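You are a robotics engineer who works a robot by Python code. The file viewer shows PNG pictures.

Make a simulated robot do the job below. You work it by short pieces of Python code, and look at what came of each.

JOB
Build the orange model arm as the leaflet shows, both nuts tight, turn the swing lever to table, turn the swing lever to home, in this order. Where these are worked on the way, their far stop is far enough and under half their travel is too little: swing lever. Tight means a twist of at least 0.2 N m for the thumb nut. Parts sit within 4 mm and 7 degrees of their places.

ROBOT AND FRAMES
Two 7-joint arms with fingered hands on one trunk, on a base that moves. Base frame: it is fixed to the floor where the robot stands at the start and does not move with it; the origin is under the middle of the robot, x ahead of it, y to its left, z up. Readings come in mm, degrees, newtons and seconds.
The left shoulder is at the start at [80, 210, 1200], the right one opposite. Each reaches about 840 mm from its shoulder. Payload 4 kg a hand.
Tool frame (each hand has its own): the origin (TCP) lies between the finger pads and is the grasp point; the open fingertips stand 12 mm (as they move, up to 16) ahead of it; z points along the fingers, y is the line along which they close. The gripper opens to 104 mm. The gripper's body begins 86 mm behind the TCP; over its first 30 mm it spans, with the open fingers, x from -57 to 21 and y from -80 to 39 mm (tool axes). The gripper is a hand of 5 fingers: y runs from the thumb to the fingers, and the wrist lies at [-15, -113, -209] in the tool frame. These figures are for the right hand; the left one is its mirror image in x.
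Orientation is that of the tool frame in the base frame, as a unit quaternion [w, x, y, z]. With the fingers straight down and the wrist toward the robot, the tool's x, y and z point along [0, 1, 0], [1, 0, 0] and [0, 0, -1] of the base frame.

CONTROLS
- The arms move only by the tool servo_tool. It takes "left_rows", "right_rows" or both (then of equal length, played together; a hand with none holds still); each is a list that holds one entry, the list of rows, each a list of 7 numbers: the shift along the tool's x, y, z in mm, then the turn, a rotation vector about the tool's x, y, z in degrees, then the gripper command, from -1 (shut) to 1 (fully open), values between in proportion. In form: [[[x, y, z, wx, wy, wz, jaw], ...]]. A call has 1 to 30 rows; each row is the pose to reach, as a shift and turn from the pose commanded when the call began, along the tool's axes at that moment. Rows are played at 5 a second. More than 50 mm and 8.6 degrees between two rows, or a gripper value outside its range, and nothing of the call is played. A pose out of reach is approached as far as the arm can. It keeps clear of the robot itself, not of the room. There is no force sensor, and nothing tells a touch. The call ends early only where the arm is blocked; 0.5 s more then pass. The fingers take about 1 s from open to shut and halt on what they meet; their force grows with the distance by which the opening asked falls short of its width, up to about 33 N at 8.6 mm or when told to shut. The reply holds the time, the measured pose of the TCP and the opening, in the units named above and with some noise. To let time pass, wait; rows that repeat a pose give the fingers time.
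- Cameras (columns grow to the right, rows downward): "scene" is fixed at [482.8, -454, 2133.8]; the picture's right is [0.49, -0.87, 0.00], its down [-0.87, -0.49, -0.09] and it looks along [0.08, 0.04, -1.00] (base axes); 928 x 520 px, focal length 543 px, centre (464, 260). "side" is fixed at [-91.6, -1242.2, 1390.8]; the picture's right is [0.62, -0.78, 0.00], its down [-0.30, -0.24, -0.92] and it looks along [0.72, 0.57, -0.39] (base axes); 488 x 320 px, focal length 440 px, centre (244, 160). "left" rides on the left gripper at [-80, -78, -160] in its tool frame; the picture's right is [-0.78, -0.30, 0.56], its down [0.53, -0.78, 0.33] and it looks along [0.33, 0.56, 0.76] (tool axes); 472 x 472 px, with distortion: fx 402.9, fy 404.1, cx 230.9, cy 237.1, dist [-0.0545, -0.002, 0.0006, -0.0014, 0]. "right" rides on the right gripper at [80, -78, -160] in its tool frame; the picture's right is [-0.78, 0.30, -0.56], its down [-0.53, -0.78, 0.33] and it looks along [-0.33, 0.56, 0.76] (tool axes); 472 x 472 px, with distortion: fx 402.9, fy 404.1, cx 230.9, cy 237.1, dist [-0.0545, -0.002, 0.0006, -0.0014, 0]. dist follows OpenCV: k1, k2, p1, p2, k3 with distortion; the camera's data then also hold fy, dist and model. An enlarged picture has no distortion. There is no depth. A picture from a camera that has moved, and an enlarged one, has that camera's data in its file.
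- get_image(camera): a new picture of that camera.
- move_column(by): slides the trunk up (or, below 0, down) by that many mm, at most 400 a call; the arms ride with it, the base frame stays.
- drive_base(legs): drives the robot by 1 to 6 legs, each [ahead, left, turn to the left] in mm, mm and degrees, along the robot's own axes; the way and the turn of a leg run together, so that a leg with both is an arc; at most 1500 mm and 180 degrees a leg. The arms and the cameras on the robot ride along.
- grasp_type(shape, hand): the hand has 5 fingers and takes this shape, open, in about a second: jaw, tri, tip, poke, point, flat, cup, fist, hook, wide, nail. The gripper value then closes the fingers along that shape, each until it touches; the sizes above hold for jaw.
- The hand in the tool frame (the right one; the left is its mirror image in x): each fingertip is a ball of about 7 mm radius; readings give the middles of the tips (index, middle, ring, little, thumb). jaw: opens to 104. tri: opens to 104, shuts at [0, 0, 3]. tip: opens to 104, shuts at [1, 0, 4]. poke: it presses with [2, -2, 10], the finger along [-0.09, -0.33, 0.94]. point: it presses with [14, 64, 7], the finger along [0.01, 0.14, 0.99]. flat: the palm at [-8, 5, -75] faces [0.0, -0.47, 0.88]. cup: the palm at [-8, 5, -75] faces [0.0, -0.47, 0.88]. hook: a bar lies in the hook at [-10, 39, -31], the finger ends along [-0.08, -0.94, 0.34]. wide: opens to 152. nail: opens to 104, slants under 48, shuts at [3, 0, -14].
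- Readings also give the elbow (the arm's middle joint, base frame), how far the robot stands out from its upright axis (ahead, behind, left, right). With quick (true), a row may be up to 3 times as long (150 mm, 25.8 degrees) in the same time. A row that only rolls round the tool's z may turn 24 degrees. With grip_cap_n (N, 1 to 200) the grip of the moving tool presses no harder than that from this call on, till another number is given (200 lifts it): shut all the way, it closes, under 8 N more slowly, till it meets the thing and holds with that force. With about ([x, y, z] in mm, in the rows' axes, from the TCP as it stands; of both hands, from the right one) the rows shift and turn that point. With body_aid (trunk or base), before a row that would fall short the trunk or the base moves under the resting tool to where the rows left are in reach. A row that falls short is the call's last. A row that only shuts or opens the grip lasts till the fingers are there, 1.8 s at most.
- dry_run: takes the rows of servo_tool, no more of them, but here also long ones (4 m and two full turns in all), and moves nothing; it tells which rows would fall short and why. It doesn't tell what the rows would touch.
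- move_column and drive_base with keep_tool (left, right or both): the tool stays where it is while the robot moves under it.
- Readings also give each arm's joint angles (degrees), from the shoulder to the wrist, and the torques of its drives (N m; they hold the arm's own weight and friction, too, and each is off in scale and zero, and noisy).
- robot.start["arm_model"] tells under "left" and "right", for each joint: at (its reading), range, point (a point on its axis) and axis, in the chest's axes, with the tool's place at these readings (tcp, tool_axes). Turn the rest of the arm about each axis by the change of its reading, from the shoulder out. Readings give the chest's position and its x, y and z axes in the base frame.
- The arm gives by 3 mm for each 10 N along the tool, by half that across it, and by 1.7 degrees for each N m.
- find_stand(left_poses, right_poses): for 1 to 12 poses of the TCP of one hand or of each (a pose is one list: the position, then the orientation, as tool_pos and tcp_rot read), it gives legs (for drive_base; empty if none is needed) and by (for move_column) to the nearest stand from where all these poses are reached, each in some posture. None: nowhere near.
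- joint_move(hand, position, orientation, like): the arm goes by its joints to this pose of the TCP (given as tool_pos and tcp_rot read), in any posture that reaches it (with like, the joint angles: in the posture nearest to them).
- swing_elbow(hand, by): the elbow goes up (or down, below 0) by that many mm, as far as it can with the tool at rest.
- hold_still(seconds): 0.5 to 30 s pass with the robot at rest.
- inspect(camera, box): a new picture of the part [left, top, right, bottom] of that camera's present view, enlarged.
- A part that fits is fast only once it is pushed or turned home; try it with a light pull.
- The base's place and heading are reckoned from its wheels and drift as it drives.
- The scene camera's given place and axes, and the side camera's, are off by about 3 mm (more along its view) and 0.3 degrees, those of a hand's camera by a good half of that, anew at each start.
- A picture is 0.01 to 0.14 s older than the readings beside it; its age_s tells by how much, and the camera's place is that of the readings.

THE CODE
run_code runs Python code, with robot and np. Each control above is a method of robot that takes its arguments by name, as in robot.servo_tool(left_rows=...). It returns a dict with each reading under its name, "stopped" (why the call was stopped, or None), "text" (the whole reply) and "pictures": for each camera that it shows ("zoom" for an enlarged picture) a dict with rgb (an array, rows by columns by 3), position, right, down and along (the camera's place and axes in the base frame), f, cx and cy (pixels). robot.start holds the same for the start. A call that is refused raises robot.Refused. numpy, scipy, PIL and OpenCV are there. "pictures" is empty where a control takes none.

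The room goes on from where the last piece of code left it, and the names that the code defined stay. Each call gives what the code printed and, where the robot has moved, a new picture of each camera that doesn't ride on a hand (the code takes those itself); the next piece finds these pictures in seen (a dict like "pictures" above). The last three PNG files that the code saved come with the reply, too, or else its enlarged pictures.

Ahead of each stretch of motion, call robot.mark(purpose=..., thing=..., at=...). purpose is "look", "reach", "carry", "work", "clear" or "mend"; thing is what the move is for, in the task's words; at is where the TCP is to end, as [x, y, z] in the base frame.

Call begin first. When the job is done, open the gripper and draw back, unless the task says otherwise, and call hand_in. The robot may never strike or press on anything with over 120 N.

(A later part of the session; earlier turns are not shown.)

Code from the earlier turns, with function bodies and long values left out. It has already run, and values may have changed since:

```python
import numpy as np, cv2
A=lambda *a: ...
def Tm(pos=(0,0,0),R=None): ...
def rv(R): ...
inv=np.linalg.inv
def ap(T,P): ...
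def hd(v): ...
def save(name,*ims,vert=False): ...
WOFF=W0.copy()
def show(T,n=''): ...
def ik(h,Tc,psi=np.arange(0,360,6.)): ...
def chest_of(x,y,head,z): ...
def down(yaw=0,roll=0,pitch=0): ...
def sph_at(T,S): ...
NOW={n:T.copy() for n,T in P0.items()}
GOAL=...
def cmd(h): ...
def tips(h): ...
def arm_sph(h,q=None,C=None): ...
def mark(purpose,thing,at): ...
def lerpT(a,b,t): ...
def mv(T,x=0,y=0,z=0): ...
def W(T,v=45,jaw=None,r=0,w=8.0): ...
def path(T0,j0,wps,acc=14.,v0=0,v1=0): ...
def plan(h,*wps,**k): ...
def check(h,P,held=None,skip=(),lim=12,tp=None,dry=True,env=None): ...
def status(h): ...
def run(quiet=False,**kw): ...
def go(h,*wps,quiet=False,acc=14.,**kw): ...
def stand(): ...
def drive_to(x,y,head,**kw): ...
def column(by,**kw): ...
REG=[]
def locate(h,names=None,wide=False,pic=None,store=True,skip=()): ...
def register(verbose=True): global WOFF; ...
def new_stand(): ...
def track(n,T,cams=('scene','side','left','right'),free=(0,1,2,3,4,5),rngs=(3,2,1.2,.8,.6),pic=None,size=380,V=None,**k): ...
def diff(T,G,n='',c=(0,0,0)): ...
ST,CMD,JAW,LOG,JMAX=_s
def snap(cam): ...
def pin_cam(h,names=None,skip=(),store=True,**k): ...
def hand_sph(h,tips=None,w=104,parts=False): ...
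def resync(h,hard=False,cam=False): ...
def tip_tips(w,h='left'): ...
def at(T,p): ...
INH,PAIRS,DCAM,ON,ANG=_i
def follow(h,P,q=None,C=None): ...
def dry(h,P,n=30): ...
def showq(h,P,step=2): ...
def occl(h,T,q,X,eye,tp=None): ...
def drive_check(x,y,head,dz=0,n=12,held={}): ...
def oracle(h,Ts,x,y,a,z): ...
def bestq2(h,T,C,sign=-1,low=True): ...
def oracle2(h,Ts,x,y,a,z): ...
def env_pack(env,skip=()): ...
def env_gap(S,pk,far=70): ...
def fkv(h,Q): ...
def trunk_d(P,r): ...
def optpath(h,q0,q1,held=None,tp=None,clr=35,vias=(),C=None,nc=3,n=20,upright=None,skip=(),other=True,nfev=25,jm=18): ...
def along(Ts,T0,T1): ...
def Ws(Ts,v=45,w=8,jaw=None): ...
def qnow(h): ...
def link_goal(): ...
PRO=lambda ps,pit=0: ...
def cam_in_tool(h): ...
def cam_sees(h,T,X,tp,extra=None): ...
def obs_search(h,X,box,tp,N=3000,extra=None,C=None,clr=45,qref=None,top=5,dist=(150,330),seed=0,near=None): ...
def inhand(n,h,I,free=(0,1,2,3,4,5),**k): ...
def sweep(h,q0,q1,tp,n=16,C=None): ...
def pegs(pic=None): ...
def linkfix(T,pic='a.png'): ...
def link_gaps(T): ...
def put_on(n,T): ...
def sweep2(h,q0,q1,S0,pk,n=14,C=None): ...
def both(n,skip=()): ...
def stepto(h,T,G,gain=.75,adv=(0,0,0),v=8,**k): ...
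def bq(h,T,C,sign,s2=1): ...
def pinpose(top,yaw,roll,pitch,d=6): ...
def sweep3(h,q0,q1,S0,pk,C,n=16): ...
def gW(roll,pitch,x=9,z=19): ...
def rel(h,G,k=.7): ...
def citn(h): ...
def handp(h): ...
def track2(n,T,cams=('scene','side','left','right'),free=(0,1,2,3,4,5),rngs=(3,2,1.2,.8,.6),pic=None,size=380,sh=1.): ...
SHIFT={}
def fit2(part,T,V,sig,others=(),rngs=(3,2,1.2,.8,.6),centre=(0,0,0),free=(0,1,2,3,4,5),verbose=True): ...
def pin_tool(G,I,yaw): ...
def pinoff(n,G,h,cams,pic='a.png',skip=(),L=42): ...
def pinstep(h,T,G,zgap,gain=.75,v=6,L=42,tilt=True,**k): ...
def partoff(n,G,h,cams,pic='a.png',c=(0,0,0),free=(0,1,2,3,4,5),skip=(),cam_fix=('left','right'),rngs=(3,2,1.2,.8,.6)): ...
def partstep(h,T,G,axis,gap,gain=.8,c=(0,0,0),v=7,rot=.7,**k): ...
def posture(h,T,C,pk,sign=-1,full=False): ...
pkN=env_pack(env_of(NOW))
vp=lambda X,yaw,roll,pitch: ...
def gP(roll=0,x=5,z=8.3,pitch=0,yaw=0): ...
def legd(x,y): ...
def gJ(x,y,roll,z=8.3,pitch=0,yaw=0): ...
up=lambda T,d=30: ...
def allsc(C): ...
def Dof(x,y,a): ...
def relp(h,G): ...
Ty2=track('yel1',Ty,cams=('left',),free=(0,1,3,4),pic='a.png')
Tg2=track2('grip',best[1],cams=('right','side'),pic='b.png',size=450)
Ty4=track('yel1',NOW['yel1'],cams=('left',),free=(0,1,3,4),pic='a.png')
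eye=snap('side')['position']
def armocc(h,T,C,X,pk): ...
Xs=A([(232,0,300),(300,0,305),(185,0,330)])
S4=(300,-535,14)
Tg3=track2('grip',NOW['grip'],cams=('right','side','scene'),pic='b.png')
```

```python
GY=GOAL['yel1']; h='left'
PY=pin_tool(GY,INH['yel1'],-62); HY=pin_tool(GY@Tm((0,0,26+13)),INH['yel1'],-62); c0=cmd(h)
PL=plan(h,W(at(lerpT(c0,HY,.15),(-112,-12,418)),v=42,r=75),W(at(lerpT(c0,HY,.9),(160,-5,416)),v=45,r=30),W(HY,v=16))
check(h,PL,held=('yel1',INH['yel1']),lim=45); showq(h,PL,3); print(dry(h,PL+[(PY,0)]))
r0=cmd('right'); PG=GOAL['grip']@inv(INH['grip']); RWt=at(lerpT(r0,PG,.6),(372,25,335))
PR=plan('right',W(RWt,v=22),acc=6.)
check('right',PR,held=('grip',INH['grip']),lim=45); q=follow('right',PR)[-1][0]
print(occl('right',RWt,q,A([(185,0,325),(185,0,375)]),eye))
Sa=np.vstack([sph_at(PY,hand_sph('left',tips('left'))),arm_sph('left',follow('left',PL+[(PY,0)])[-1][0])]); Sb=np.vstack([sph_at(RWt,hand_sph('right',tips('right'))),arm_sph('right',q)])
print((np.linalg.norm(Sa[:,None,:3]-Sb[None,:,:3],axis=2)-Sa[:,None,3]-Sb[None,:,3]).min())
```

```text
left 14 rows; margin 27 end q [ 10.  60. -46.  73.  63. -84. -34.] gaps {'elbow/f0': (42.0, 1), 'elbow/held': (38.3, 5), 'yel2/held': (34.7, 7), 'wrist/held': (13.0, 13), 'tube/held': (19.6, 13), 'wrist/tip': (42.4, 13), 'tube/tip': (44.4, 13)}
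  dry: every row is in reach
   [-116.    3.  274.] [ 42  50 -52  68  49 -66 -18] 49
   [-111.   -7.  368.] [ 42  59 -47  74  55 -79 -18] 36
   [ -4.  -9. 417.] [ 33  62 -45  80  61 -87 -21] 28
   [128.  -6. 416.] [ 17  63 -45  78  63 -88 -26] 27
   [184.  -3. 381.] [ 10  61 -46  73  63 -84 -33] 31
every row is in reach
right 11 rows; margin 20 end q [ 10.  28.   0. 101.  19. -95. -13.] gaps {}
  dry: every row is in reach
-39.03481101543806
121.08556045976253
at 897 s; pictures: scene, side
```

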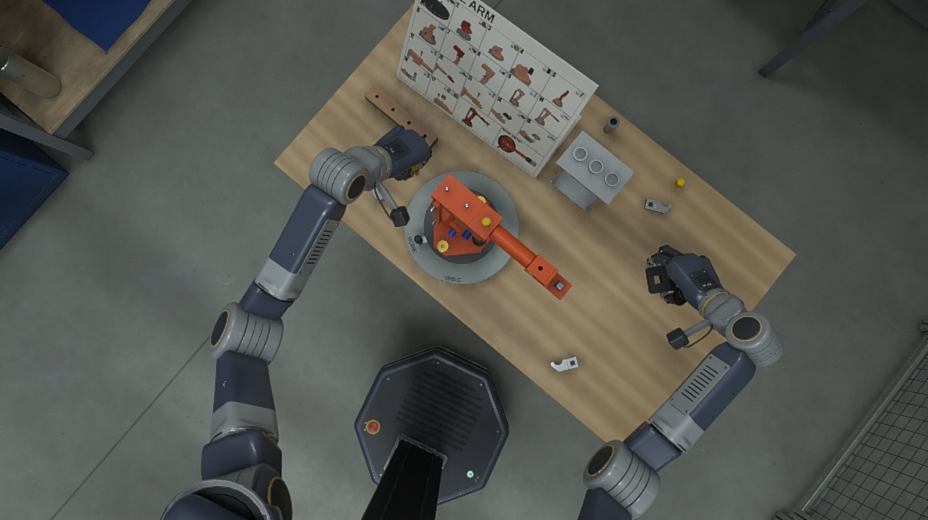

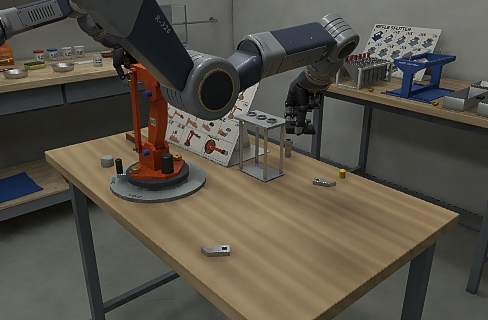

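```python
for P_ in [(340,0,340),(340,-25,340),(360,-30,340),(330,-40,335),(350,20,340)]:
    for s in (.85,1.):
        T=at(lerpT(r0,PG,s),P_); PR=plan('right',W(T,v=22),acc=6.); q,m=follow('right',PR)[-1]
        Sb=np.vstack([sph_at(T,hand_sph('right',tips('right'))),arm_sph('right',q)])
        print(P_,s,q.round(),round(m),round(occl('right',T,q,A([(185,0,325),(185,0,375)]),eye)),round((np.linalg.norm(Sa[:,None,:3]-Sb[None,:,:3],axis=2)-Sa[:,None,3]-Sb[None,:,3]).min()))
```

```text
(340, 0, 340) 0.85 [  0.  24.   0. 109.   5. -95.   4.] 20 -32 90
(340, 0, 340) 1.0 [ -3.  23.  -0. 110.  -1. -94.  11.] 21 -25 93
(340, -25, 340) 0.85 [ -1.  20.  -0. 114.   5. -96.   5.] 19 -19 84
(340, -25, 340) 1.0 [ -4.  20.  -0. 115.  -2. -96.  12.] 19 -10 89
(360, -30, 340) 0.85 [  3.  19.   0. 116.   7. -97.   2.] 18 -22 104
(360, -30, 340) 1.0 [ -0.  18.  -0. 117.   1. -97.  10.] 18 -13 109
(330, -40, 335) 0.85 [ -4.  18.  -0. 116.   3. -96.   7.] 19 -5 74
(330, -40, 335) 1.0 [ -7.  17.  -0. 117.  -4. -96.  14.] 19 -4 79
(350, 20, 340) 0.85 [  3.  26.   0. 105.   7. -93.   2.] 22 -29 106
(350, 20, 340) 1.0 [ -5.  26.   7. 106.  -1. -93.   7.] 22 -29 108
at 897 s; pictures: none, as the robot has not moved
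```

```python
h='left'
mark('carry','yellow pin',PY)
run(left=PL); resync(h)
save('b.png',snap('left')['rgb'])
Ty=pinoff('yel1',GY,h,('left','scene'),skip=('grip',))
Tw=track('wrist',NOW['wrist'],cams=('left',),free=(0,1,5)); diff(Tw,NOW['wrist'],c=(0,0,34))
```

```text
left t 900.9 at [189.15  -0.67 376.12] off [1.24 1.99 0.84] [-0.12 -0.44  0.11] w 11.3 q [ 14.  63. -54.  74.  69. -80. -31.]
left sees ['wrist', 'foot', 'turn', 'tube', 'jawL'] n 892 med 0.12 in 0.92 delta [-0.46 -0.01  0.15  0.06  0.12  0.14] sd [0.12 0.23 0.57 0.06 0.04 0.06]
  used [-0.48 -0.01  0.12  0.03  0.1   0.1 ] hand shift [-0.09 -0.08  0.05]
yel1 ['left'] fit2: n [64] med 0.08 in 0.95 [np.int64(60)] moved [-0.07  0.2   0.21  0.14 -0.08] sd [0.54 1.55 2.44 0.98 0.59] shifts [[-0.0, 0.0, 0.0]]
  head [ 2.49  1.74 38.96] tip [ 2.83  1.65 -3.03] tilt [-0.46  0.13]
wrist ['left'] fit: n [417] med 0.12 in 0.97 moved [-0.08  0.08 -0.14] sd [0.06 0.09 0.18] 
 off [-0.08  0.14  0.  ] turn [ 0.    0.   -0.14]
at 901 s; pictures: scene, side, b.png, a.png
```

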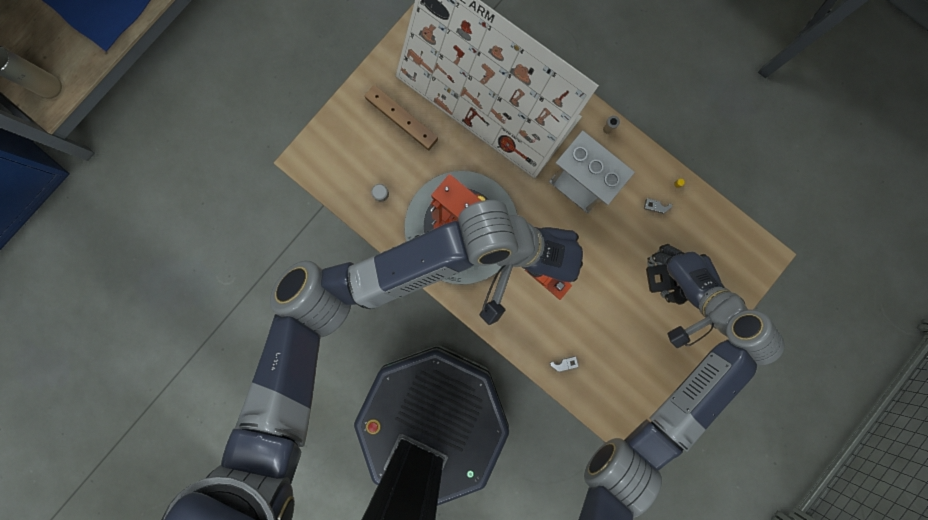

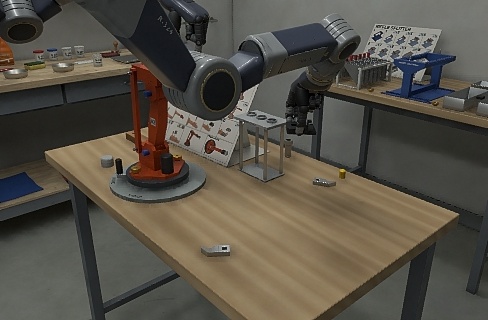

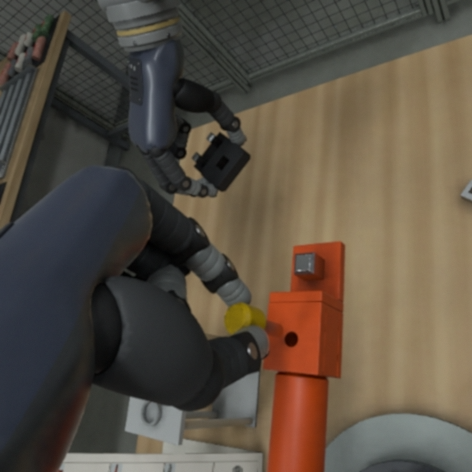

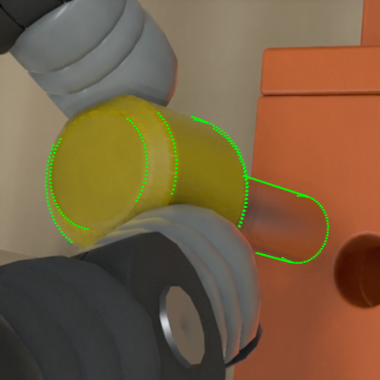

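```python
pinstep(h,Ty,GY,26+3,.85); resync(h)
Ty=pinoff('yel1',GY,h,('left',),skip=('grip',))
```

```text
left t 901.8 at [186.16  -3.24 364.02] off [-0.31 -0.91 -2.21] [-0.27  0.07  0.04] w 11.3 q [ 14.  62. -55.  75.  68. -80. -32.]
left sees ['wrist', 'turn', 'foot', 'tube', 'jawL'] n 917 med 0.12 in 0.90 delta [ 0.6  -0.49 -1.2  -0.03  0.08  0.1 ] sd [0.1  0.22 0.48 0.06 0.04 0.05]
  used [ 0.53 -0.7  -0.7  -0.03  0.03  0.05] hand shift [ 0.64 -0.53 -0.73]
yel1 ['left'] fit2: n [68] med 0.06 in 0.94 [np.int64(64)] moved [-0.2  -0.64  1.41  0.29  0.03] sd [0.52 1.48 2.29 0.74 0.51] shifts [[-0.0, -0.0, 0.0]]
  head [-0.2  -2.62 30.19] tip [ -0.42  -2.64 -11.81] tilt [0.3  0.02]
at 902 s; pictures: scene, side, a.png
```

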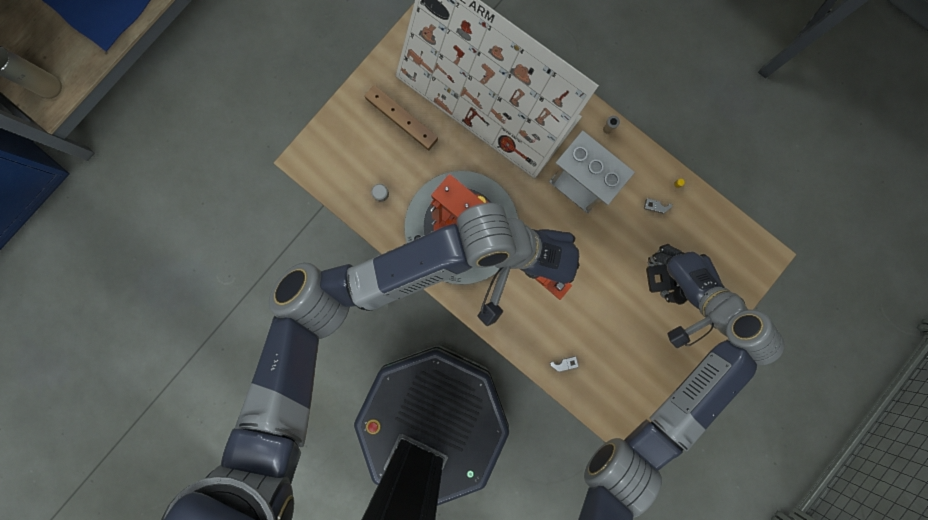

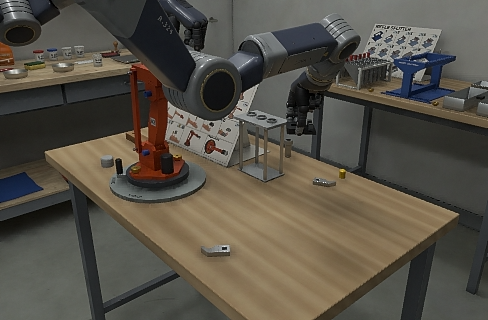

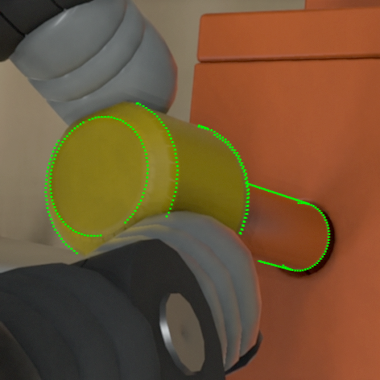

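```python
def pinoff1(n,G,h,pic='a.png',skip=(),L=42):
    """one camera only: keep the known depth in the hand"""
    NOW[n]=handp(h)@INH[n]; pin_cam(h,store=False,skip=(n,)+tuple(skip))
    T=track(n,handp(h)@INH[n],cams=(h,),free=(0,1,3,4),pic=pic); NOW[n]=T
    D=inv(G)@T; print('  head',D[:3,3],'tip',ap(D,(0,0,-L)),'tilt',np.degrees(D[:2,2])); return T
Ty=pinoff1('yel1',GY,h,skip=('grip',),pic=None)
pinstep(h,Ty,GY,26+1.2,.8,v=3); resync(h)
Ty=pinoff1('yel1',GY,h,skip=('grip',))
```

```text
left sees ['wrist', 'turn', 'foot', 'tube', 'jawL'] n 911 med 0.12 in 0.90 delta [ 0.59 -0.49 -1.2  -0.03  0.08  0.1 ] sd [0.11 0.22 0.48 0.06 0.04 0.05]
  used [ 0.52 -0.69 -0.7  -0.03  0.03  0.05] hand shift [ 0.63 -0.53 -0.74]
yel1 ['left'] fit: n [77] med 0.08 in 0.95 moved [-0.01  0.23 -0.07  0.16] sd [0.13 0.15 0.52 0.47] 
  head [ 0.06 -1.62 28.78] tip [ -0.26  -1.9  -13.22] tilt [0.44 0.38]
left t 902.4 at [187.93  -2.91 362.42] off [ 1.69 -1.45 -1.27] [-0.11  0.    0.03] w 11.3 q [ 14.  62. -55.  75.  68. -79. -32.]
left sees ['wrist', 'foot', 'turn', 'tube', 'jawL'] n 878 med 0.12 in 0.90 delta [-0.9  -0.52 -0.76  0.07  0.24  0.08] sd [0.12 0.22 0.52 0.06 0.04 0.06]
  used [-0.93 -0.66 -0.53  0.03  0.19  0.04] hand shift [-0.19 -0.75 -0.67]
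yel1 ['left'] fit: n [74] med 0.07 in 0.95 moved [-0.03  0.23  0.01  0.21] sd [0.13 0.15 0.53 0.47] 
  head [ 1.16 -0.49 27.41] tip [  1.07  -0.54 -14.59] tilt [0.13 0.07]
at 902 s; pictures: scene, side, a.png
```

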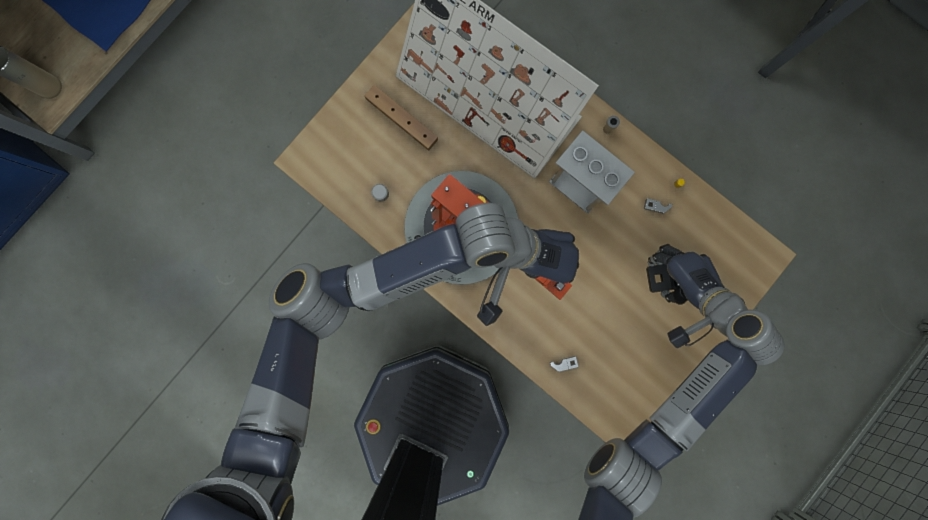

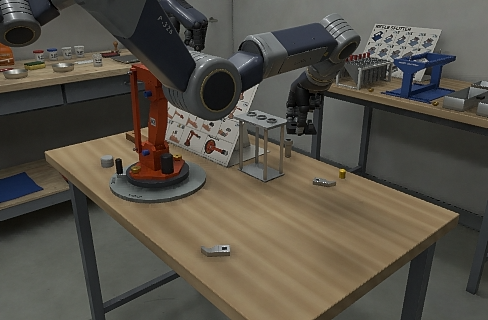

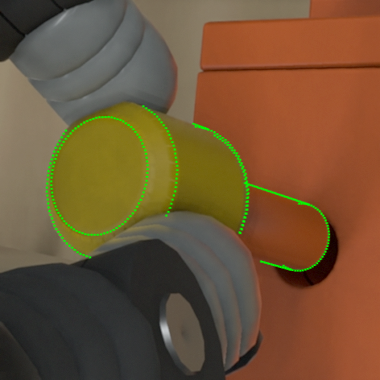

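```python
mark('work','yellow pin',PY)
ax=GY[:3,2]; c1=mv(cmd(h),-.8,.4,0)
go(h,W(mv(c1,*(-ax*1)),v=2),W(mv(c1,*(-ax*4)),v=3),W(mv(c1,*(-ax*13)),v=4))
NOW['yel1']=handp(h)@INH['yel1']
Tw=track2('wrist',NOW['wrist'],cams=('left','scene'),free=(0,1,2,4,5),sh=.7); diff(Tw,NOW['wrist'],c=(0,0,34)); Tw_=mv(Tw,*SHIFT['left'])
Ty=track('yel1',NOW['yel1'],cams=(h,),free=(0,1,3,4),pic='a.png'); D=inv(Tw_@Tm((0,0,50.4)))@Ty; print(D[:3,3],np.degrees(D[:2,2]))
```

```text
left t 903.9 at [185.24  -2.07 349.82] off [-0.47 -0.64 -0.23] [-0.08 -0.    0.03] w 11.3 q [ 14.  60. -55.  74.  67. -78. -33.]
wrist ['left', 'scene'] fit2: n [393, 224] med 0.11 in 0.95 [np.int64(570)] moved [ 0.29  0.07 -1.42 -0.2  -0.26] sd [0.22 0.24 0.82 0.22 0.16] shifts [[0.3, -0.2, -0.1], [-0.0, 0.0, 0.0]]
 off [ 0.23  0.18 -1.51] turn [ 0.   -0.2  -0.26]
yel1 ['left'] fit: n [46] med 0.09 in 0.91 moved [ 0.21 -0.07 -0.96 -1.19] sd [0.37 0.49 1.66 1.37] 
[-0.63  0.71 14.5 ] [-1.27  1.11]
at 904 s; pictures: scene, side, a.png
```

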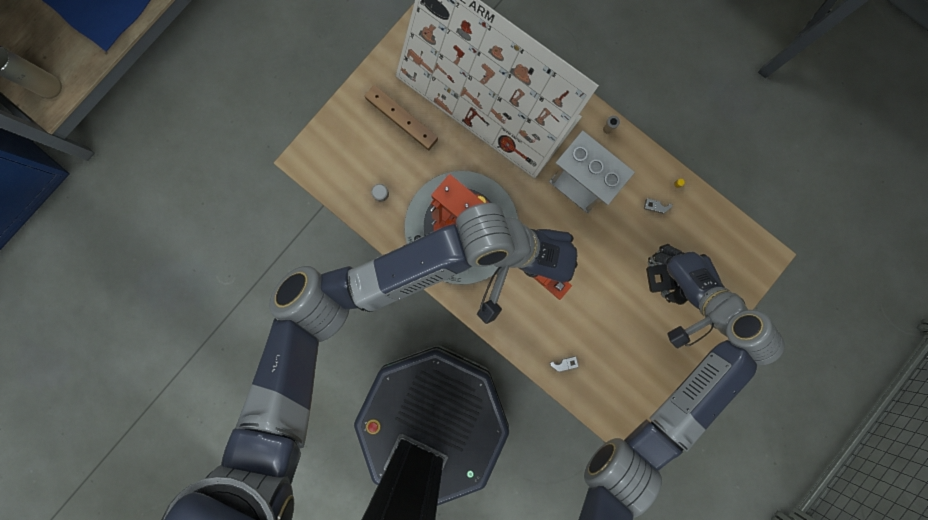

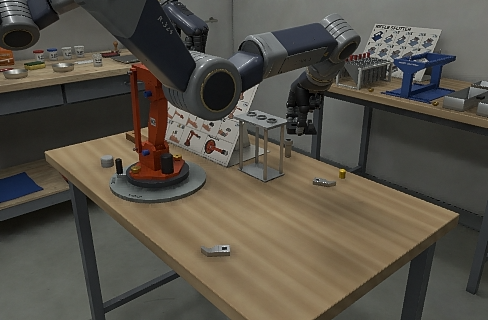

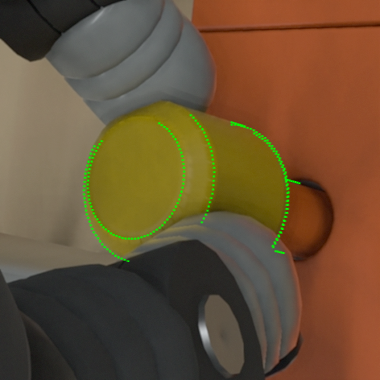

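```python
c1=mv(cmd(h),.3,-.3,0)
go(h,W(mv(c1,*(-ax*11)),v=6),W(mv(c1,*(-ax*18)),v=3))
NOW['yel1']=handp(h)@INH['yel1']
Tw=track2('wrist',mv(NOW['wrist'],z=-2),cams=('left','scene'),free=(0,1,2,4,5),sh=.7); diff(Tw,NOW['wrist'],c=(0,0,34)); Tw_=mv(Tw,*SHIFT['left'])
keep=NOW['wrist']; NOW['wrist']=Tw_
G_=Tw_@Tm((0,0,50.4)); Ty=track('yel1',mv(G_,z=.3),cams=(h,),free=(2,),pic='a.png'); print((inv(G_)@Ty)[:3,3]); NOW['wrist']=keep
```

```text
left t 905.5 at [186.23  -1.37 333.92] off [0.62 0.24 1.87] [-0.04 -0.11 -0.09] w 10.9 q [ 15.  58. -56.  74.  66. -76. -35.]
wrist ['left', 'scene'] fit2: n [362, 216] med 0.10 in 0.94 [np.int64(529)] moved [ 0.82 -0.05 -1.87  0.28 -0.18] sd [0.22 0.24 0.83 0.24 0.17] shifts [[-0.1, -0.5, -0.1], [0.0, 0.0, 0.0]]
 off [ 0.9   0.03 -3.75] turn [ 0.    0.28 -0.18]
yel1 ['left'] fit: n [51] med 0.06 in 0.96 moved [0.61] sd [0.23] 
[-0.03  0.01  0.91]
at 905 s; pictures: scene, side, a.png
```

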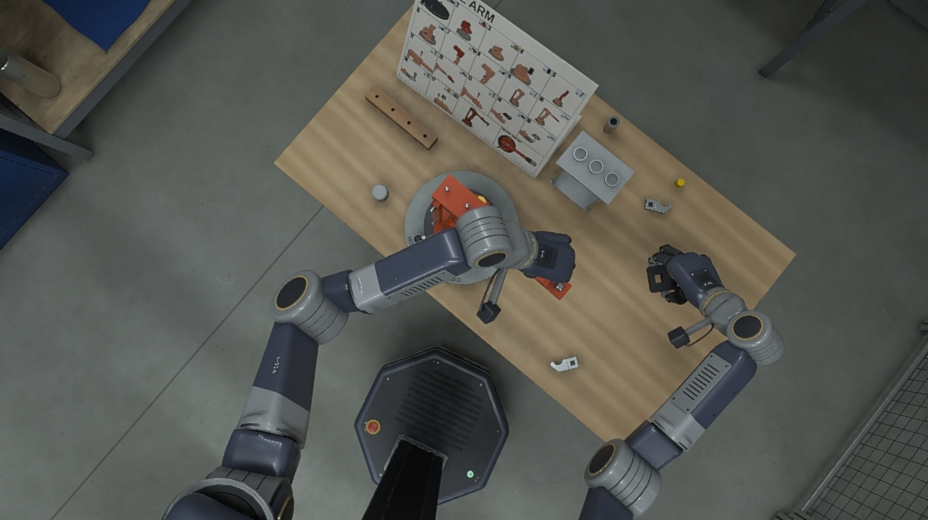

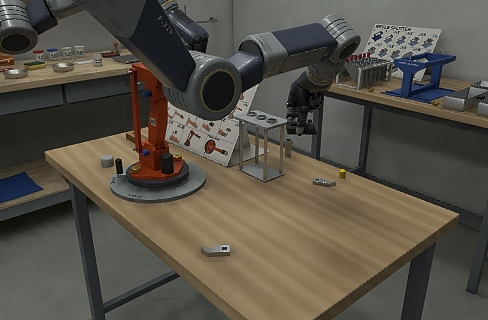

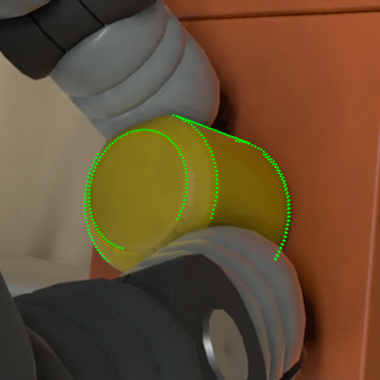

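```python
put_on('yel1',GOAL['yel1'])
h='left'; c0=cmd(h); c1=mv(c0,z=4.5); LW=Tm((110,-190,375),down(-85))
PL=[(mv(c0,z=2),22),(c1,32)]+path(c1,32,[W(mv(c1,z=42),v=22,r=28),W(LW,v=42)])
check(h,PL,tp=lambda j:tip_tips(j,h),lim=25)
GG=GOAL['grip']; r0=cmd('right'); PG=GG@inv(INH['grip']); HG=GG@Tm((0,0,18.5+15))@inv(INH['grip'])
PR=plan('right',W(at(lerpT(r0,HG,.55),(335,75,358)),v=30,r=70),W(mv(HG,x=6,z=14),v=26,r=14),W(HG,v=10),acc=7.)
PR=[(r0,0)]*3+PR
check('right',PR,held=('grip',INH['grip']),lim=40); showq('right',PR,4)
N=max(len(PL),len(PR)); PLx=PL+[PL[-1]]*(N-len(PL)); FL_=follow('left',PLx); FR_=follow('right',PR); dd=[]
for (Ta,ja),(Tb,jb),(qa,_),(qb,_) in zip(PLx,PR,FL_,FR_):
    Sa=np.vstack([sph_at(Ta,hand_sph('left',tip_tips(32,'left'))),arm_sph('left',qa)]); Sb=np.vstack([sph_at(Tb,hand_sph('right',tips('right'))),arm_sph('right',qb)])
    dd.append(round((np.linalg.norm(Sa[:,None,:3]-Sb[None,:,:3],axis=2)-Sa[:,None,3]-Sb[None,:,3]).min()))
print(dd); print(occl('right',HG,FR_[-1][0],A([(232,0,310),(232,-20,300)]),eye),occl('left',LW,FL_[-1][0],A([(232,0,310)]),snap('scene')['position']))
```

```text
left 11 rows; margin 22 end q [ 47.  57. -67. 105.  90. -93. -47.] gaps {'wrist/tip': (1.5, 0), 'tube/tip': (4.3, 0), 'yel1/tip': (3.2, 0)}
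  dry: every row is in reach
right 17 rows; margin 20 end q [-20.  30.  -0. 101. -11. -93.  24.] gaps {'wrist/held': (7.1, 16), 'wrist/tip': (10.9, 16), 'other arm': (-18.4, 16), 'tube/tip': (17.6, 16), 'tube/held': (13.7, 16), 'yel1/held': (23.0, 16), 'yel1/tip': (36.0, 16)}
  dry: every row is in reach
   [383. 144. 231.] [ 16  49   0  45  35 -78 -58] 37
   [378. 138. 242.] [ 15  47   0  51  34 -80 -53] 35
   [346.  92. 323.] [  9  39   0  81  23 -88 -23] 27
   [276.  25. 356.] [ -9  33   0 100   0 -94  10] 21
   [239.  -2. 342.] [-20  30   0 101 -11 -93  24] 22
[170, 169, 169, 165, 171, 185, 199, 203, 202, 191, 170, 142, 115, 93, 76, 66, 63]
31.24472977330317 129.52004799359392
at 905 s; pictures: scene, side
```

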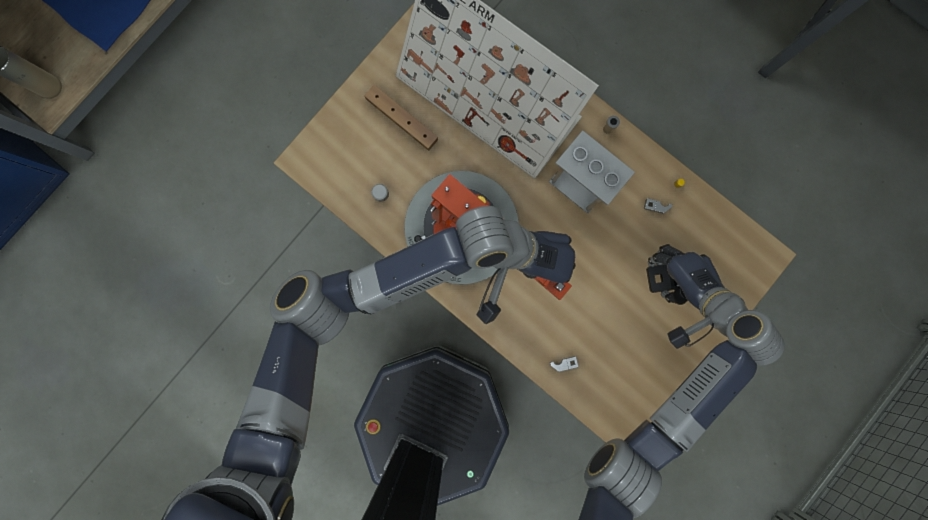

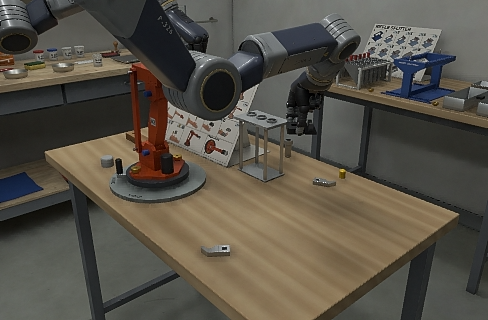

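```python
LW=Tm((95,-205,372),down(-85)); PL=[(mv(c0,z=2),22),(c1,32)]+path(c1,32,[W(mv(c1,z=42),v=22,r=28),W(LW,v=42)])
HG=GG@Tm((3,0,18.5+17))@inv(INH['grip'])
PR=plan('right',W(at(lerpT(r0,HG,.55),(335,75,358)),v=30,r=70),W(mv(HG,x=6,z=14),v=26,r=14),W(HG,v=10),acc=7.)
mark('clear','yellow pin',LW)
run(True,left=PL[:4])
mark('carry','gripper plate',PG)
run(left=PL[4:],right=PR); resync('left'); resync('right')
h='right'; NOW['grip']=handp(h)@INH['grip']
pin_cam('right',store=True,skip=('grip','wrist','yel1','tube'))
Tw=track2('wrist',NOW['wrist'],cams=('scene','side','right'),sh=.6,pic='b.png'); diff(Tw,NOW['wrist'],c=(48,0,26)); show(Tw); put_on('wrist',Tw)
Ty=track2('yel1',Tw@Tm((0,0,50.4)),cams=('side','right','scene'),free=(0,1,2)); print((inv(Tw)@Ty)[:3,3]); put_on('yel1',Ty)
GG=GOAL['grip']=Tw@Tm((47.9,0,8))
Tg=partoff('grip',GG,h,('scene','side','right'),cam_fix=('right',))
```

```text
left t 910.4 at [  92.72 -204.85  374.  ] off [-2.28  0.15  2.  ] [ 0.06 -0.1  -0.02] w 31.4 q [ 51.  52. -64. 108.  88. -99. -49.]
right t 910.4 at [243.17  -1.43 341.1 ] off [ 1.53  0.87 -2.42] [-0.06 -0.19  0.25] w 44.3 q [-12.  29.  -8. 102.  -8. -94.  26.]
right sees ['foot'] n 127 med 0.06 in 0.99 delta [  2.15  -4.28  41.33 -14.68  -7.06   0.19] sd [ 1.86  5.31 36.76  7.6   2.61  3.1 ]
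  used [  5.15 -10.25  -0.32  -0.74  -0.38   0.18] hand shift [ 2.91 -5.15  1.28]
wrist ['scene', 'side', 'right'] fit2: n [220, 354, 122] med 0.14 in 0.74 [np.int64(489)] moved [ 0.42 -0.5  -0.3  -0.25  0.29 -0.05] sd [0.21 0.19 0.24 0.21 0.22 0.15] shifts [[-0.0, 0.3, 0.0], [-0.1, -0.1, -0.0], [1.9, -1.7, 0.0]]
 off [ 0.47 -0.49 -0.42] turn [-0.25  0.29 -0.05]
 pos [184.65  -1.84 287.4 ] ypr [-0.61  1.59  0.12]
yel1 ['side', 'right', 'scene'] fit2: n [15, 62, 80] med 0.11 in 0.86 [np.int64(125)] moved [ 0.12  0.55 -0.5 ] sd [0.22 0.23 0.33] shifts [[-0.0, -0.0, 0.0], [1.8, -2.6, -0.7], [-0.0, 0.1, 0.0]]
[ 0.12  0.55 49.9 ]
right sees ['wrist', 'yel1', 'foot', 'tube'] n 563 med 0.09 in 0.88 delta [ 0.78 -1.23 -0.14 -0.21  0.15 -0.28] sd [0.12 0.4  0.92 0.19 0.05 0.25]
  used [ 0.73 -1.3  -0.16 -0.12  0.1  -0.06] hand shift [ 0.92 -1.2  -0.36]
grip ['scene', 'side', 'right'] fit2: n [126, 375, 162] med 0.10 in 0.82 [np.int64(513)] moved [-0.44 -0.33 -0.24 -0.13 -0.45 -0.08] sd [0.18 0.18 0.21 0.2  0.13 0.21] shifts [[0.0, 0.1, 0.0], [-0.1, -0.1, -0.0], [0.3, 0.0, 0.1]]
  off [ 4.    1.37 34.45] turn [ 0.05 -0.88  0.28]
at 910 s; pictures: scene, side, b.png, a.png
```

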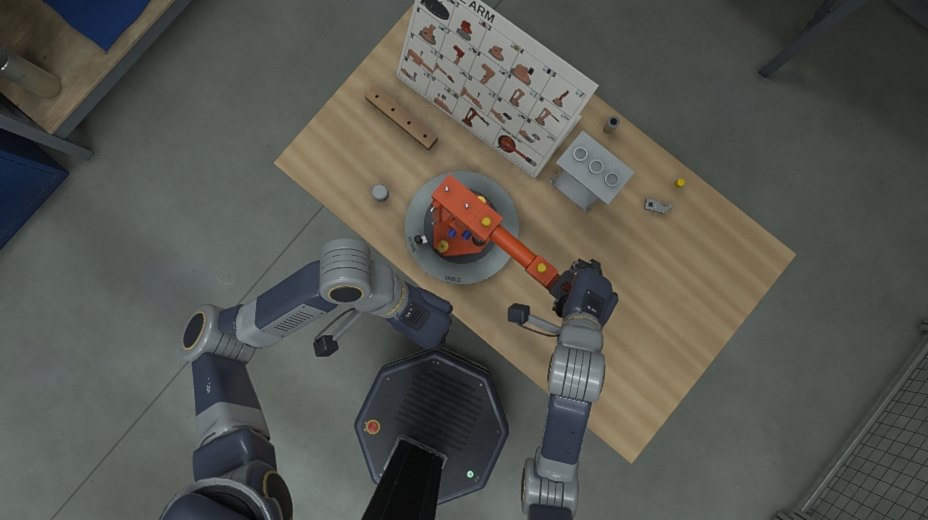

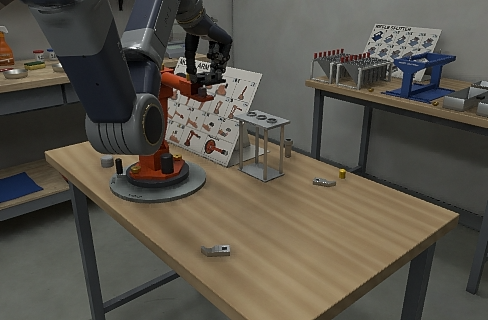

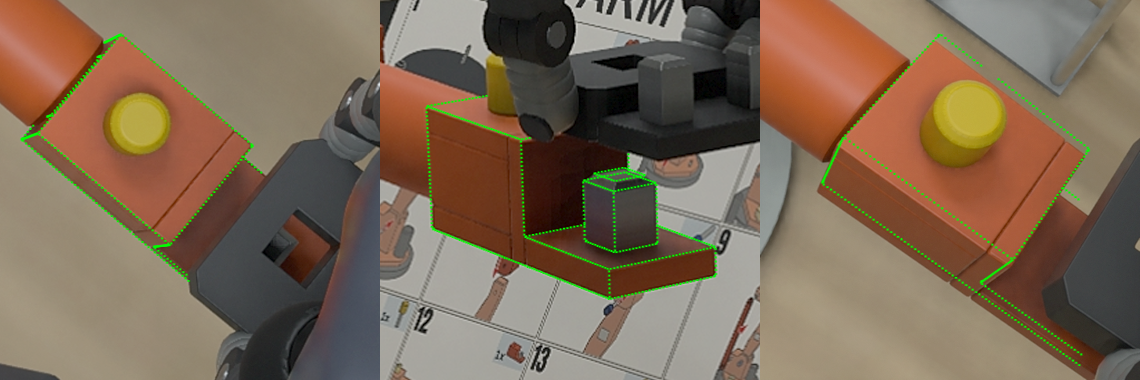

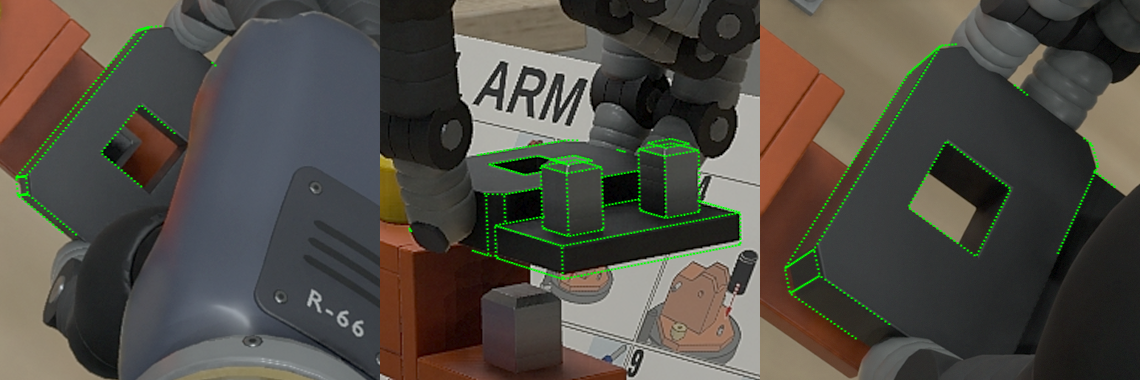

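```python
REG.pop(); old=WOFF.copy(); register(False); DCAM.clear(); print(ap(WOFF@inv(old),(240,0,300))-(240,0,300))
Tw=track2('wrist',NOW['wrist'],cams=('scene','side'),pic='b.png'); diff(Tw,NOW['wrist'],c=(48,0,26)); show(Tw); put_on('wrist',Tw)
T2=track2('tube',NOW['tube'],cams=('scene','side'),free=(0,1,2,4,5)); show(T2); put_on('tube',T2)
Ty=track2('yel1',Tw@Tm((0,0,50.4)),cams=('side','scene'),free=(0,1,2)); print((inv(Tw)@Ty)[:3,3]); put_on('yel1',Ty)
GG=GOAL['grip']=Tw@Tm((47.9,0,8))
Tg=partoff('grip',GG,h,('scene','side','right'),cam_fix=('right',))
```

```text
[-0.37  0.15  0.06]
wrist ['scene', 'side'] fit2: n [221, 356] med 0.14 in 0.79 [np.int64(433)] moved [-0.12  0.14 -0.15 -0.01 -0.16 -0.08] sd [0.21 0.19 0.24 0.23 0.2  0.17] shifts [[0.1, 0.1, 0.0], [-0.1, -0.1, -0.0]]
 off [-0.14  0.11 -0.08] turn [-0.01 -0.16 -0.08]
 pos [184.58  -1.67 287.18] ypr [-0.69  1.43  0.12]
tube ['scene', 'side'] fit2: n [256, 84] med 0.14 in 0.76 [np.int64(251)] moved [ 0.41 -0.17 -0.56 -0.15 -0.09] sd [0.23 0.23 0.3  0.33 0.18] shifts [[0.0, 0.0, 0.0], [-0.0, -0.0, -0.0]]
 pos [122.52  -0.81 306.23] ypr [-0.6   1.11  0.3 ]
yel1 ['side', 'scene'] fit2: n [21, 86] med 0.12 in 0.88 [np.int64(90)] moved [ 0.22  0.41 -0.16] sd [0.22 0.22 0.34] shifts [[-0.0, -0.1, -0.0], [0.0, 0.1, 0.0]]
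[ 0.22  0.41 50.25]
right sees ['wrist', 'yel1', 'foot', 'tube'] n 533 med 0.08 in 0.92 delta [ 1.1  -1.4  -0.45 -0.14  0.09 -0.11] sd [0.14 0.45 1.03 0.19 0.05 0.23]
  used [ 1.05 -1.45 -0.43 -0.13  0.05 -0.04] hand shift [ 1.14 -1.3  -0.53]
grip ['scene', 'side', 'right'] fit2: n [119, 383, 160] med 0.09 in 0.82 [np.int64(516)] moved [-0.28 -0.39 -0.14 -0.14 -0.42 -0.07] sd [0.18 0.18 0.21 0.2  0.13 0.2 ] shifts [[0.1, 0.1, 0.0], [-0.1, -0.1, -0.0], [0.1, 0.1, 0.1]]
  off [ 4.16  1.26 34.51] turn [ 0.04 -0.72  0.4 ]
at 910 s; pictures: b.png, a.png
```

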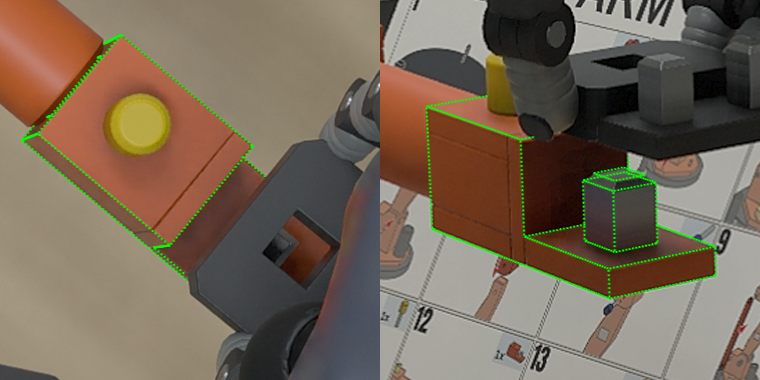

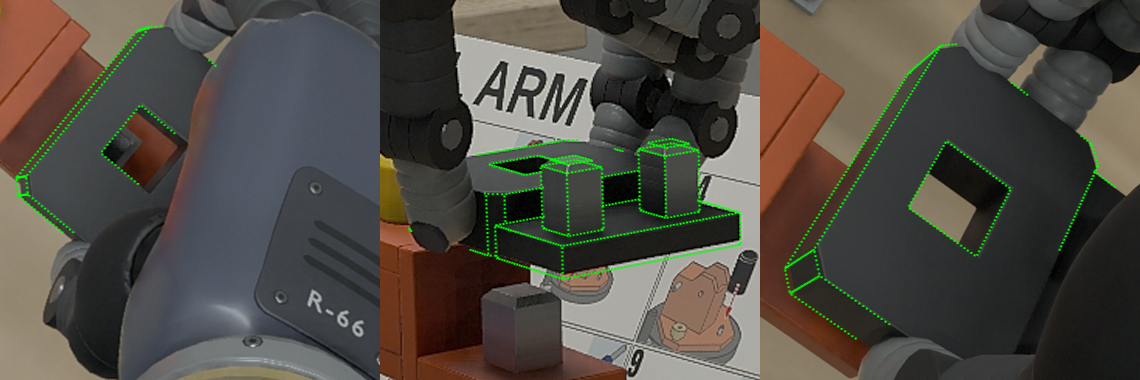

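```python
INH['grip']=inv(handp(h))@mv(Tg,*SHIFT['right'])
partstep(h,Tg,GG,2,18.5+3,.75,v=6); resync(h)
Tg=partoff('grip',GG,h,('scene','side','right'),cam_fix=('right',))
```

```text
right t 911.5 at [237.79  -2.61 328.71] off [-1.67  0.04  0.03] [-0.07  0.15 -0.01] w 44.3 q [-13.  28.  -8. 101.  -8. -91.  28.]
right sees ['wrist', 'yel1', 'foot', 'tube'] n 542 med 0.09 in 0.90 delta [ 0.35  1.04  0.09 -0.05  0.18 -0.1 ] sd [0.12 0.44 0.95 0.22 0.05 0.28]
  used [ 0.31  0.8   0.47  0.03  0.13 -0.01] hand shift [0.53 0.73 0.22]
grip ['scene', 'side', 'right'] fit2: n [127, 372, 152] med 0.10 in 0.80 [np.int64(505)] moved [ 0.29  0.28 -0.23 -0.12 -0.01 -0.  ] sd [0.18 0.18 0.21 0.21 0.13 0.2 ] shifts [[0.1, 0.1, 0.0], [-0.1, -0.1, -0.0], [-0.2, -0.2, 0.0]]
  off [ 0.52  0.55 22.82] turn [ 0.01 -0.05 -0.11]
at 912 s; pictures: scene, side, a.png
```

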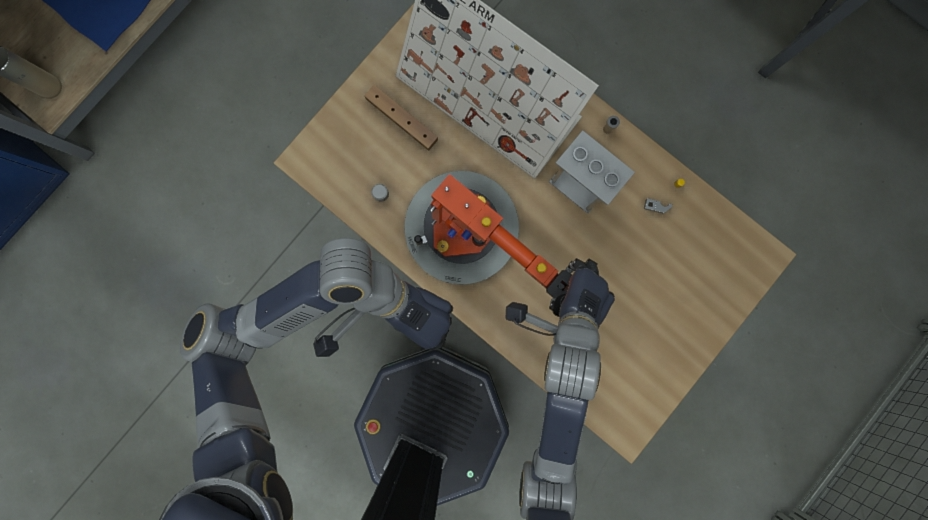

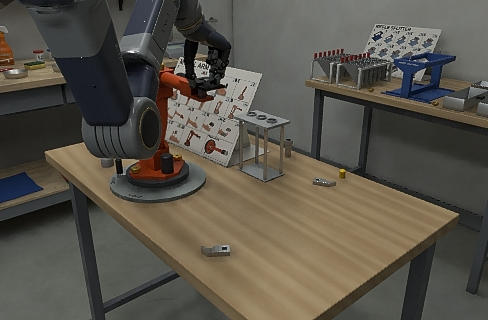

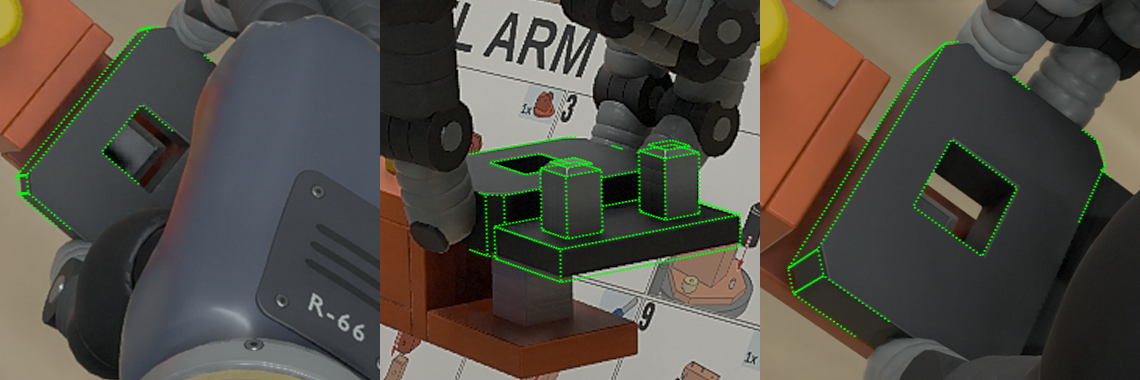

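```python
mark('work','gripper plate',PG)
ax=GG[:3,2]; c1=mv(cmd(h),-.3,-.4,0)
go(h,W(mv(c1,*(-ax*2)),v=3),W(mv(c1,*(-ax*13)),v=4))
def stack(n,par,rel,h,cams=('scene','side'),pic='a.png',dz=0):
    """pose of the parent part, then of the held part against its seat on it"""
    NOW[n]=handp(h)@INH[n] if h else NOW[n]
    Tp=track2(par,mv(NOW[par],z=dz),cams=cams); d=Tp[:3,3]-NOW[par][:3,3]; keep=NOW[par]; NOW[par]=Tp
    T=track2(n,NOW[n],cams=cams+((h,) if h else ()),pic=pic); NOW[n]=T; NOW[par]=keep
    D=inv(Tp@rel)@T; print('  parent moved',ap(Tp,rel[:3,3])-ap(keep,rel[:3,3]),'turn',rv(Tp[:3,:3]@keep[:3,:3].T),'| part off seat',D[:3,3],'turn',rv(D)); return Tp,T
RG=Tm((47.9,0,8))
Tp,Tg=stack('grip','wrist',RG,h)
```

```text
right t 913.0 at [237.33  -2.89 315.41] off [-0.64  0.12 -0.32] [-0.05  0.1   0.01] w 44.3 q [-13.  26.  -8. 100.  -9. -89.  28.]
wrist ['scene', 'side'] fit2: n [186, 196] med 0.12 in 0.88 [np.int64(320)] moved [ 0.05 -0.16 -0.08 -0.03 -0.15 -0.03] sd [0.21 0.21 0.24 0.25 0.18 0.24] shifts [[0.1, 0.1, 0.0], [-0.1, -0.1, -0.0]]
grip ['scene', 'side', 'right'] fit2: n [129, 383, 144] med 0.13 in 0.76 [np.int64(469)] moved [ 0.04  0.21  0.84 -0.06 -0.04 -0.25] sd [0.2  0.19 0.22 0.21 0.17 0.21] shifts [[0.0, 0.1, 0.0], [-0.0, -0.0, 0.0], [-0.1, -0.5, -0.5]]
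  parent moved [ 0.08 -0.18 -0.02] turn [-0.03 -0.15 -0.03] | part off seat [-0.35  0.35  9.25] turn [ 0.05 -0.02 -0.27]
at 913 s; pictures: scene, side, a.png
```

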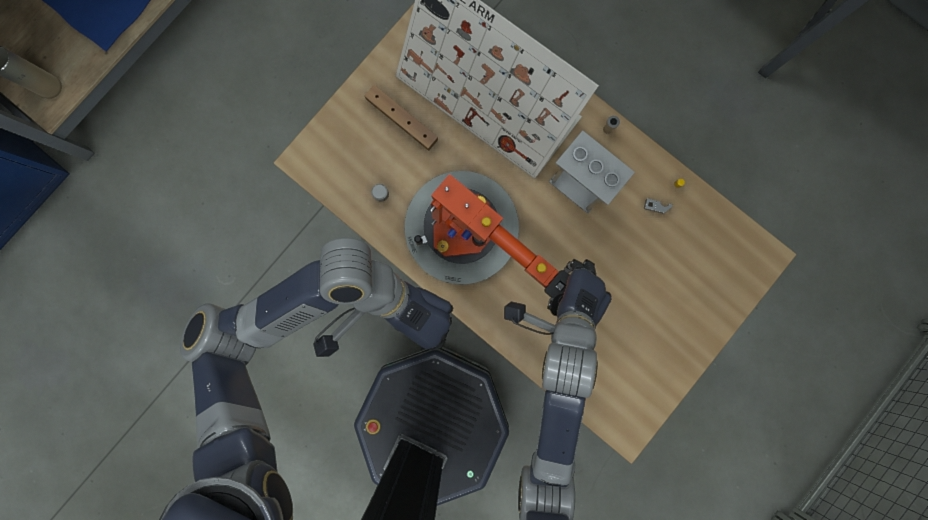

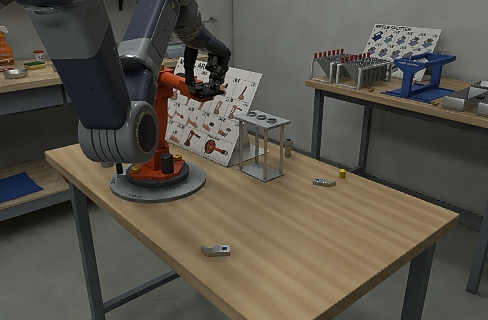

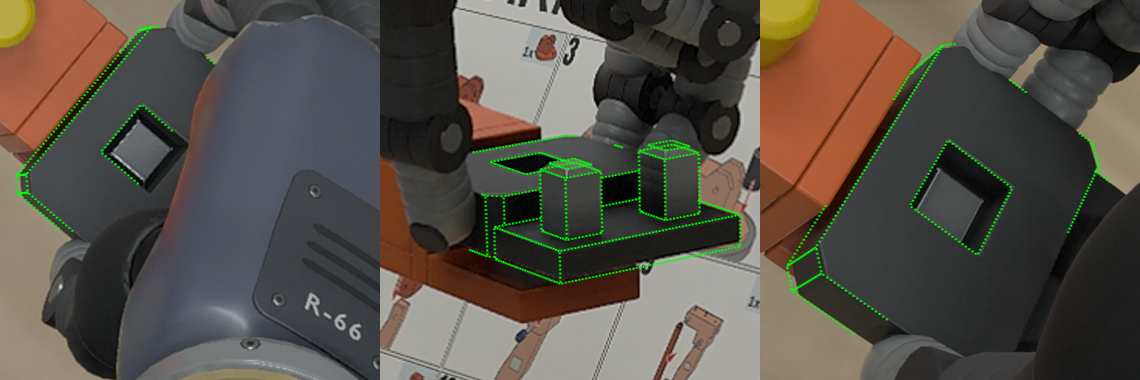

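```python
c1=mv(cmd(h),.6,-.2,0); Cseat=mv(c1,*(-ax*9.3))
go(h,W(mv(c1,*(-ax*8)),v=4),W(mv(c1,*(-ax*16)),v=2.5))
Tp,Tg=stack('grip','wrist',RG,h,dz=-3)
print(ap(inv(Tg)@handp(h),tips(h))[[0,1,4]])
```

```text
right t 914.8 at [238.9   -1.47 301.71] off [0.73 1.7  1.98] [ 0.09  0.13 -0.33] w 44.5 q [-13.  24.  -8.  99.  -9. -86.  28.]
wrist ['scene', 'side'] fit2: n [271, 194] med 0.11 in 0.84 [np.int64(378)] moved [1.46 0.36 0.18 0.01 1.83 0.22] sd [0.21 0.2  0.23 0.22 0.2  0.16] shifts [[0.1, 0.1, 0.0], [-0.1, -0.1, -0.0]]
grip ['scene', 'side', 'right'] fit2: n [106, 345, 107] med 0.12 in 0.80 [np.int64(425)] moved [ 0.48  0.38  0.43 -0.24  2.13  0.05] sd [0.2  0.2  0.22 0.23 0.17 0.24] shifts [[0.1, 0.1, 0.0], [-0.1, -0.1, 0.0], [-0.4, -0.4, -0.5]]
  parent moved [ 1.13  0.45 -3.55] turn [0.01 1.83 0.22] | part off seat [-0.06  0.18  0.06] turn [ 0.05  0.23 -0.44]
[[ -9.12  30.98  10.  ]
 [  8.16  30.37   9.68]
 [  7.6  -29.64   9.54]]
at 915 s; pictures: scene, side, a.png
```

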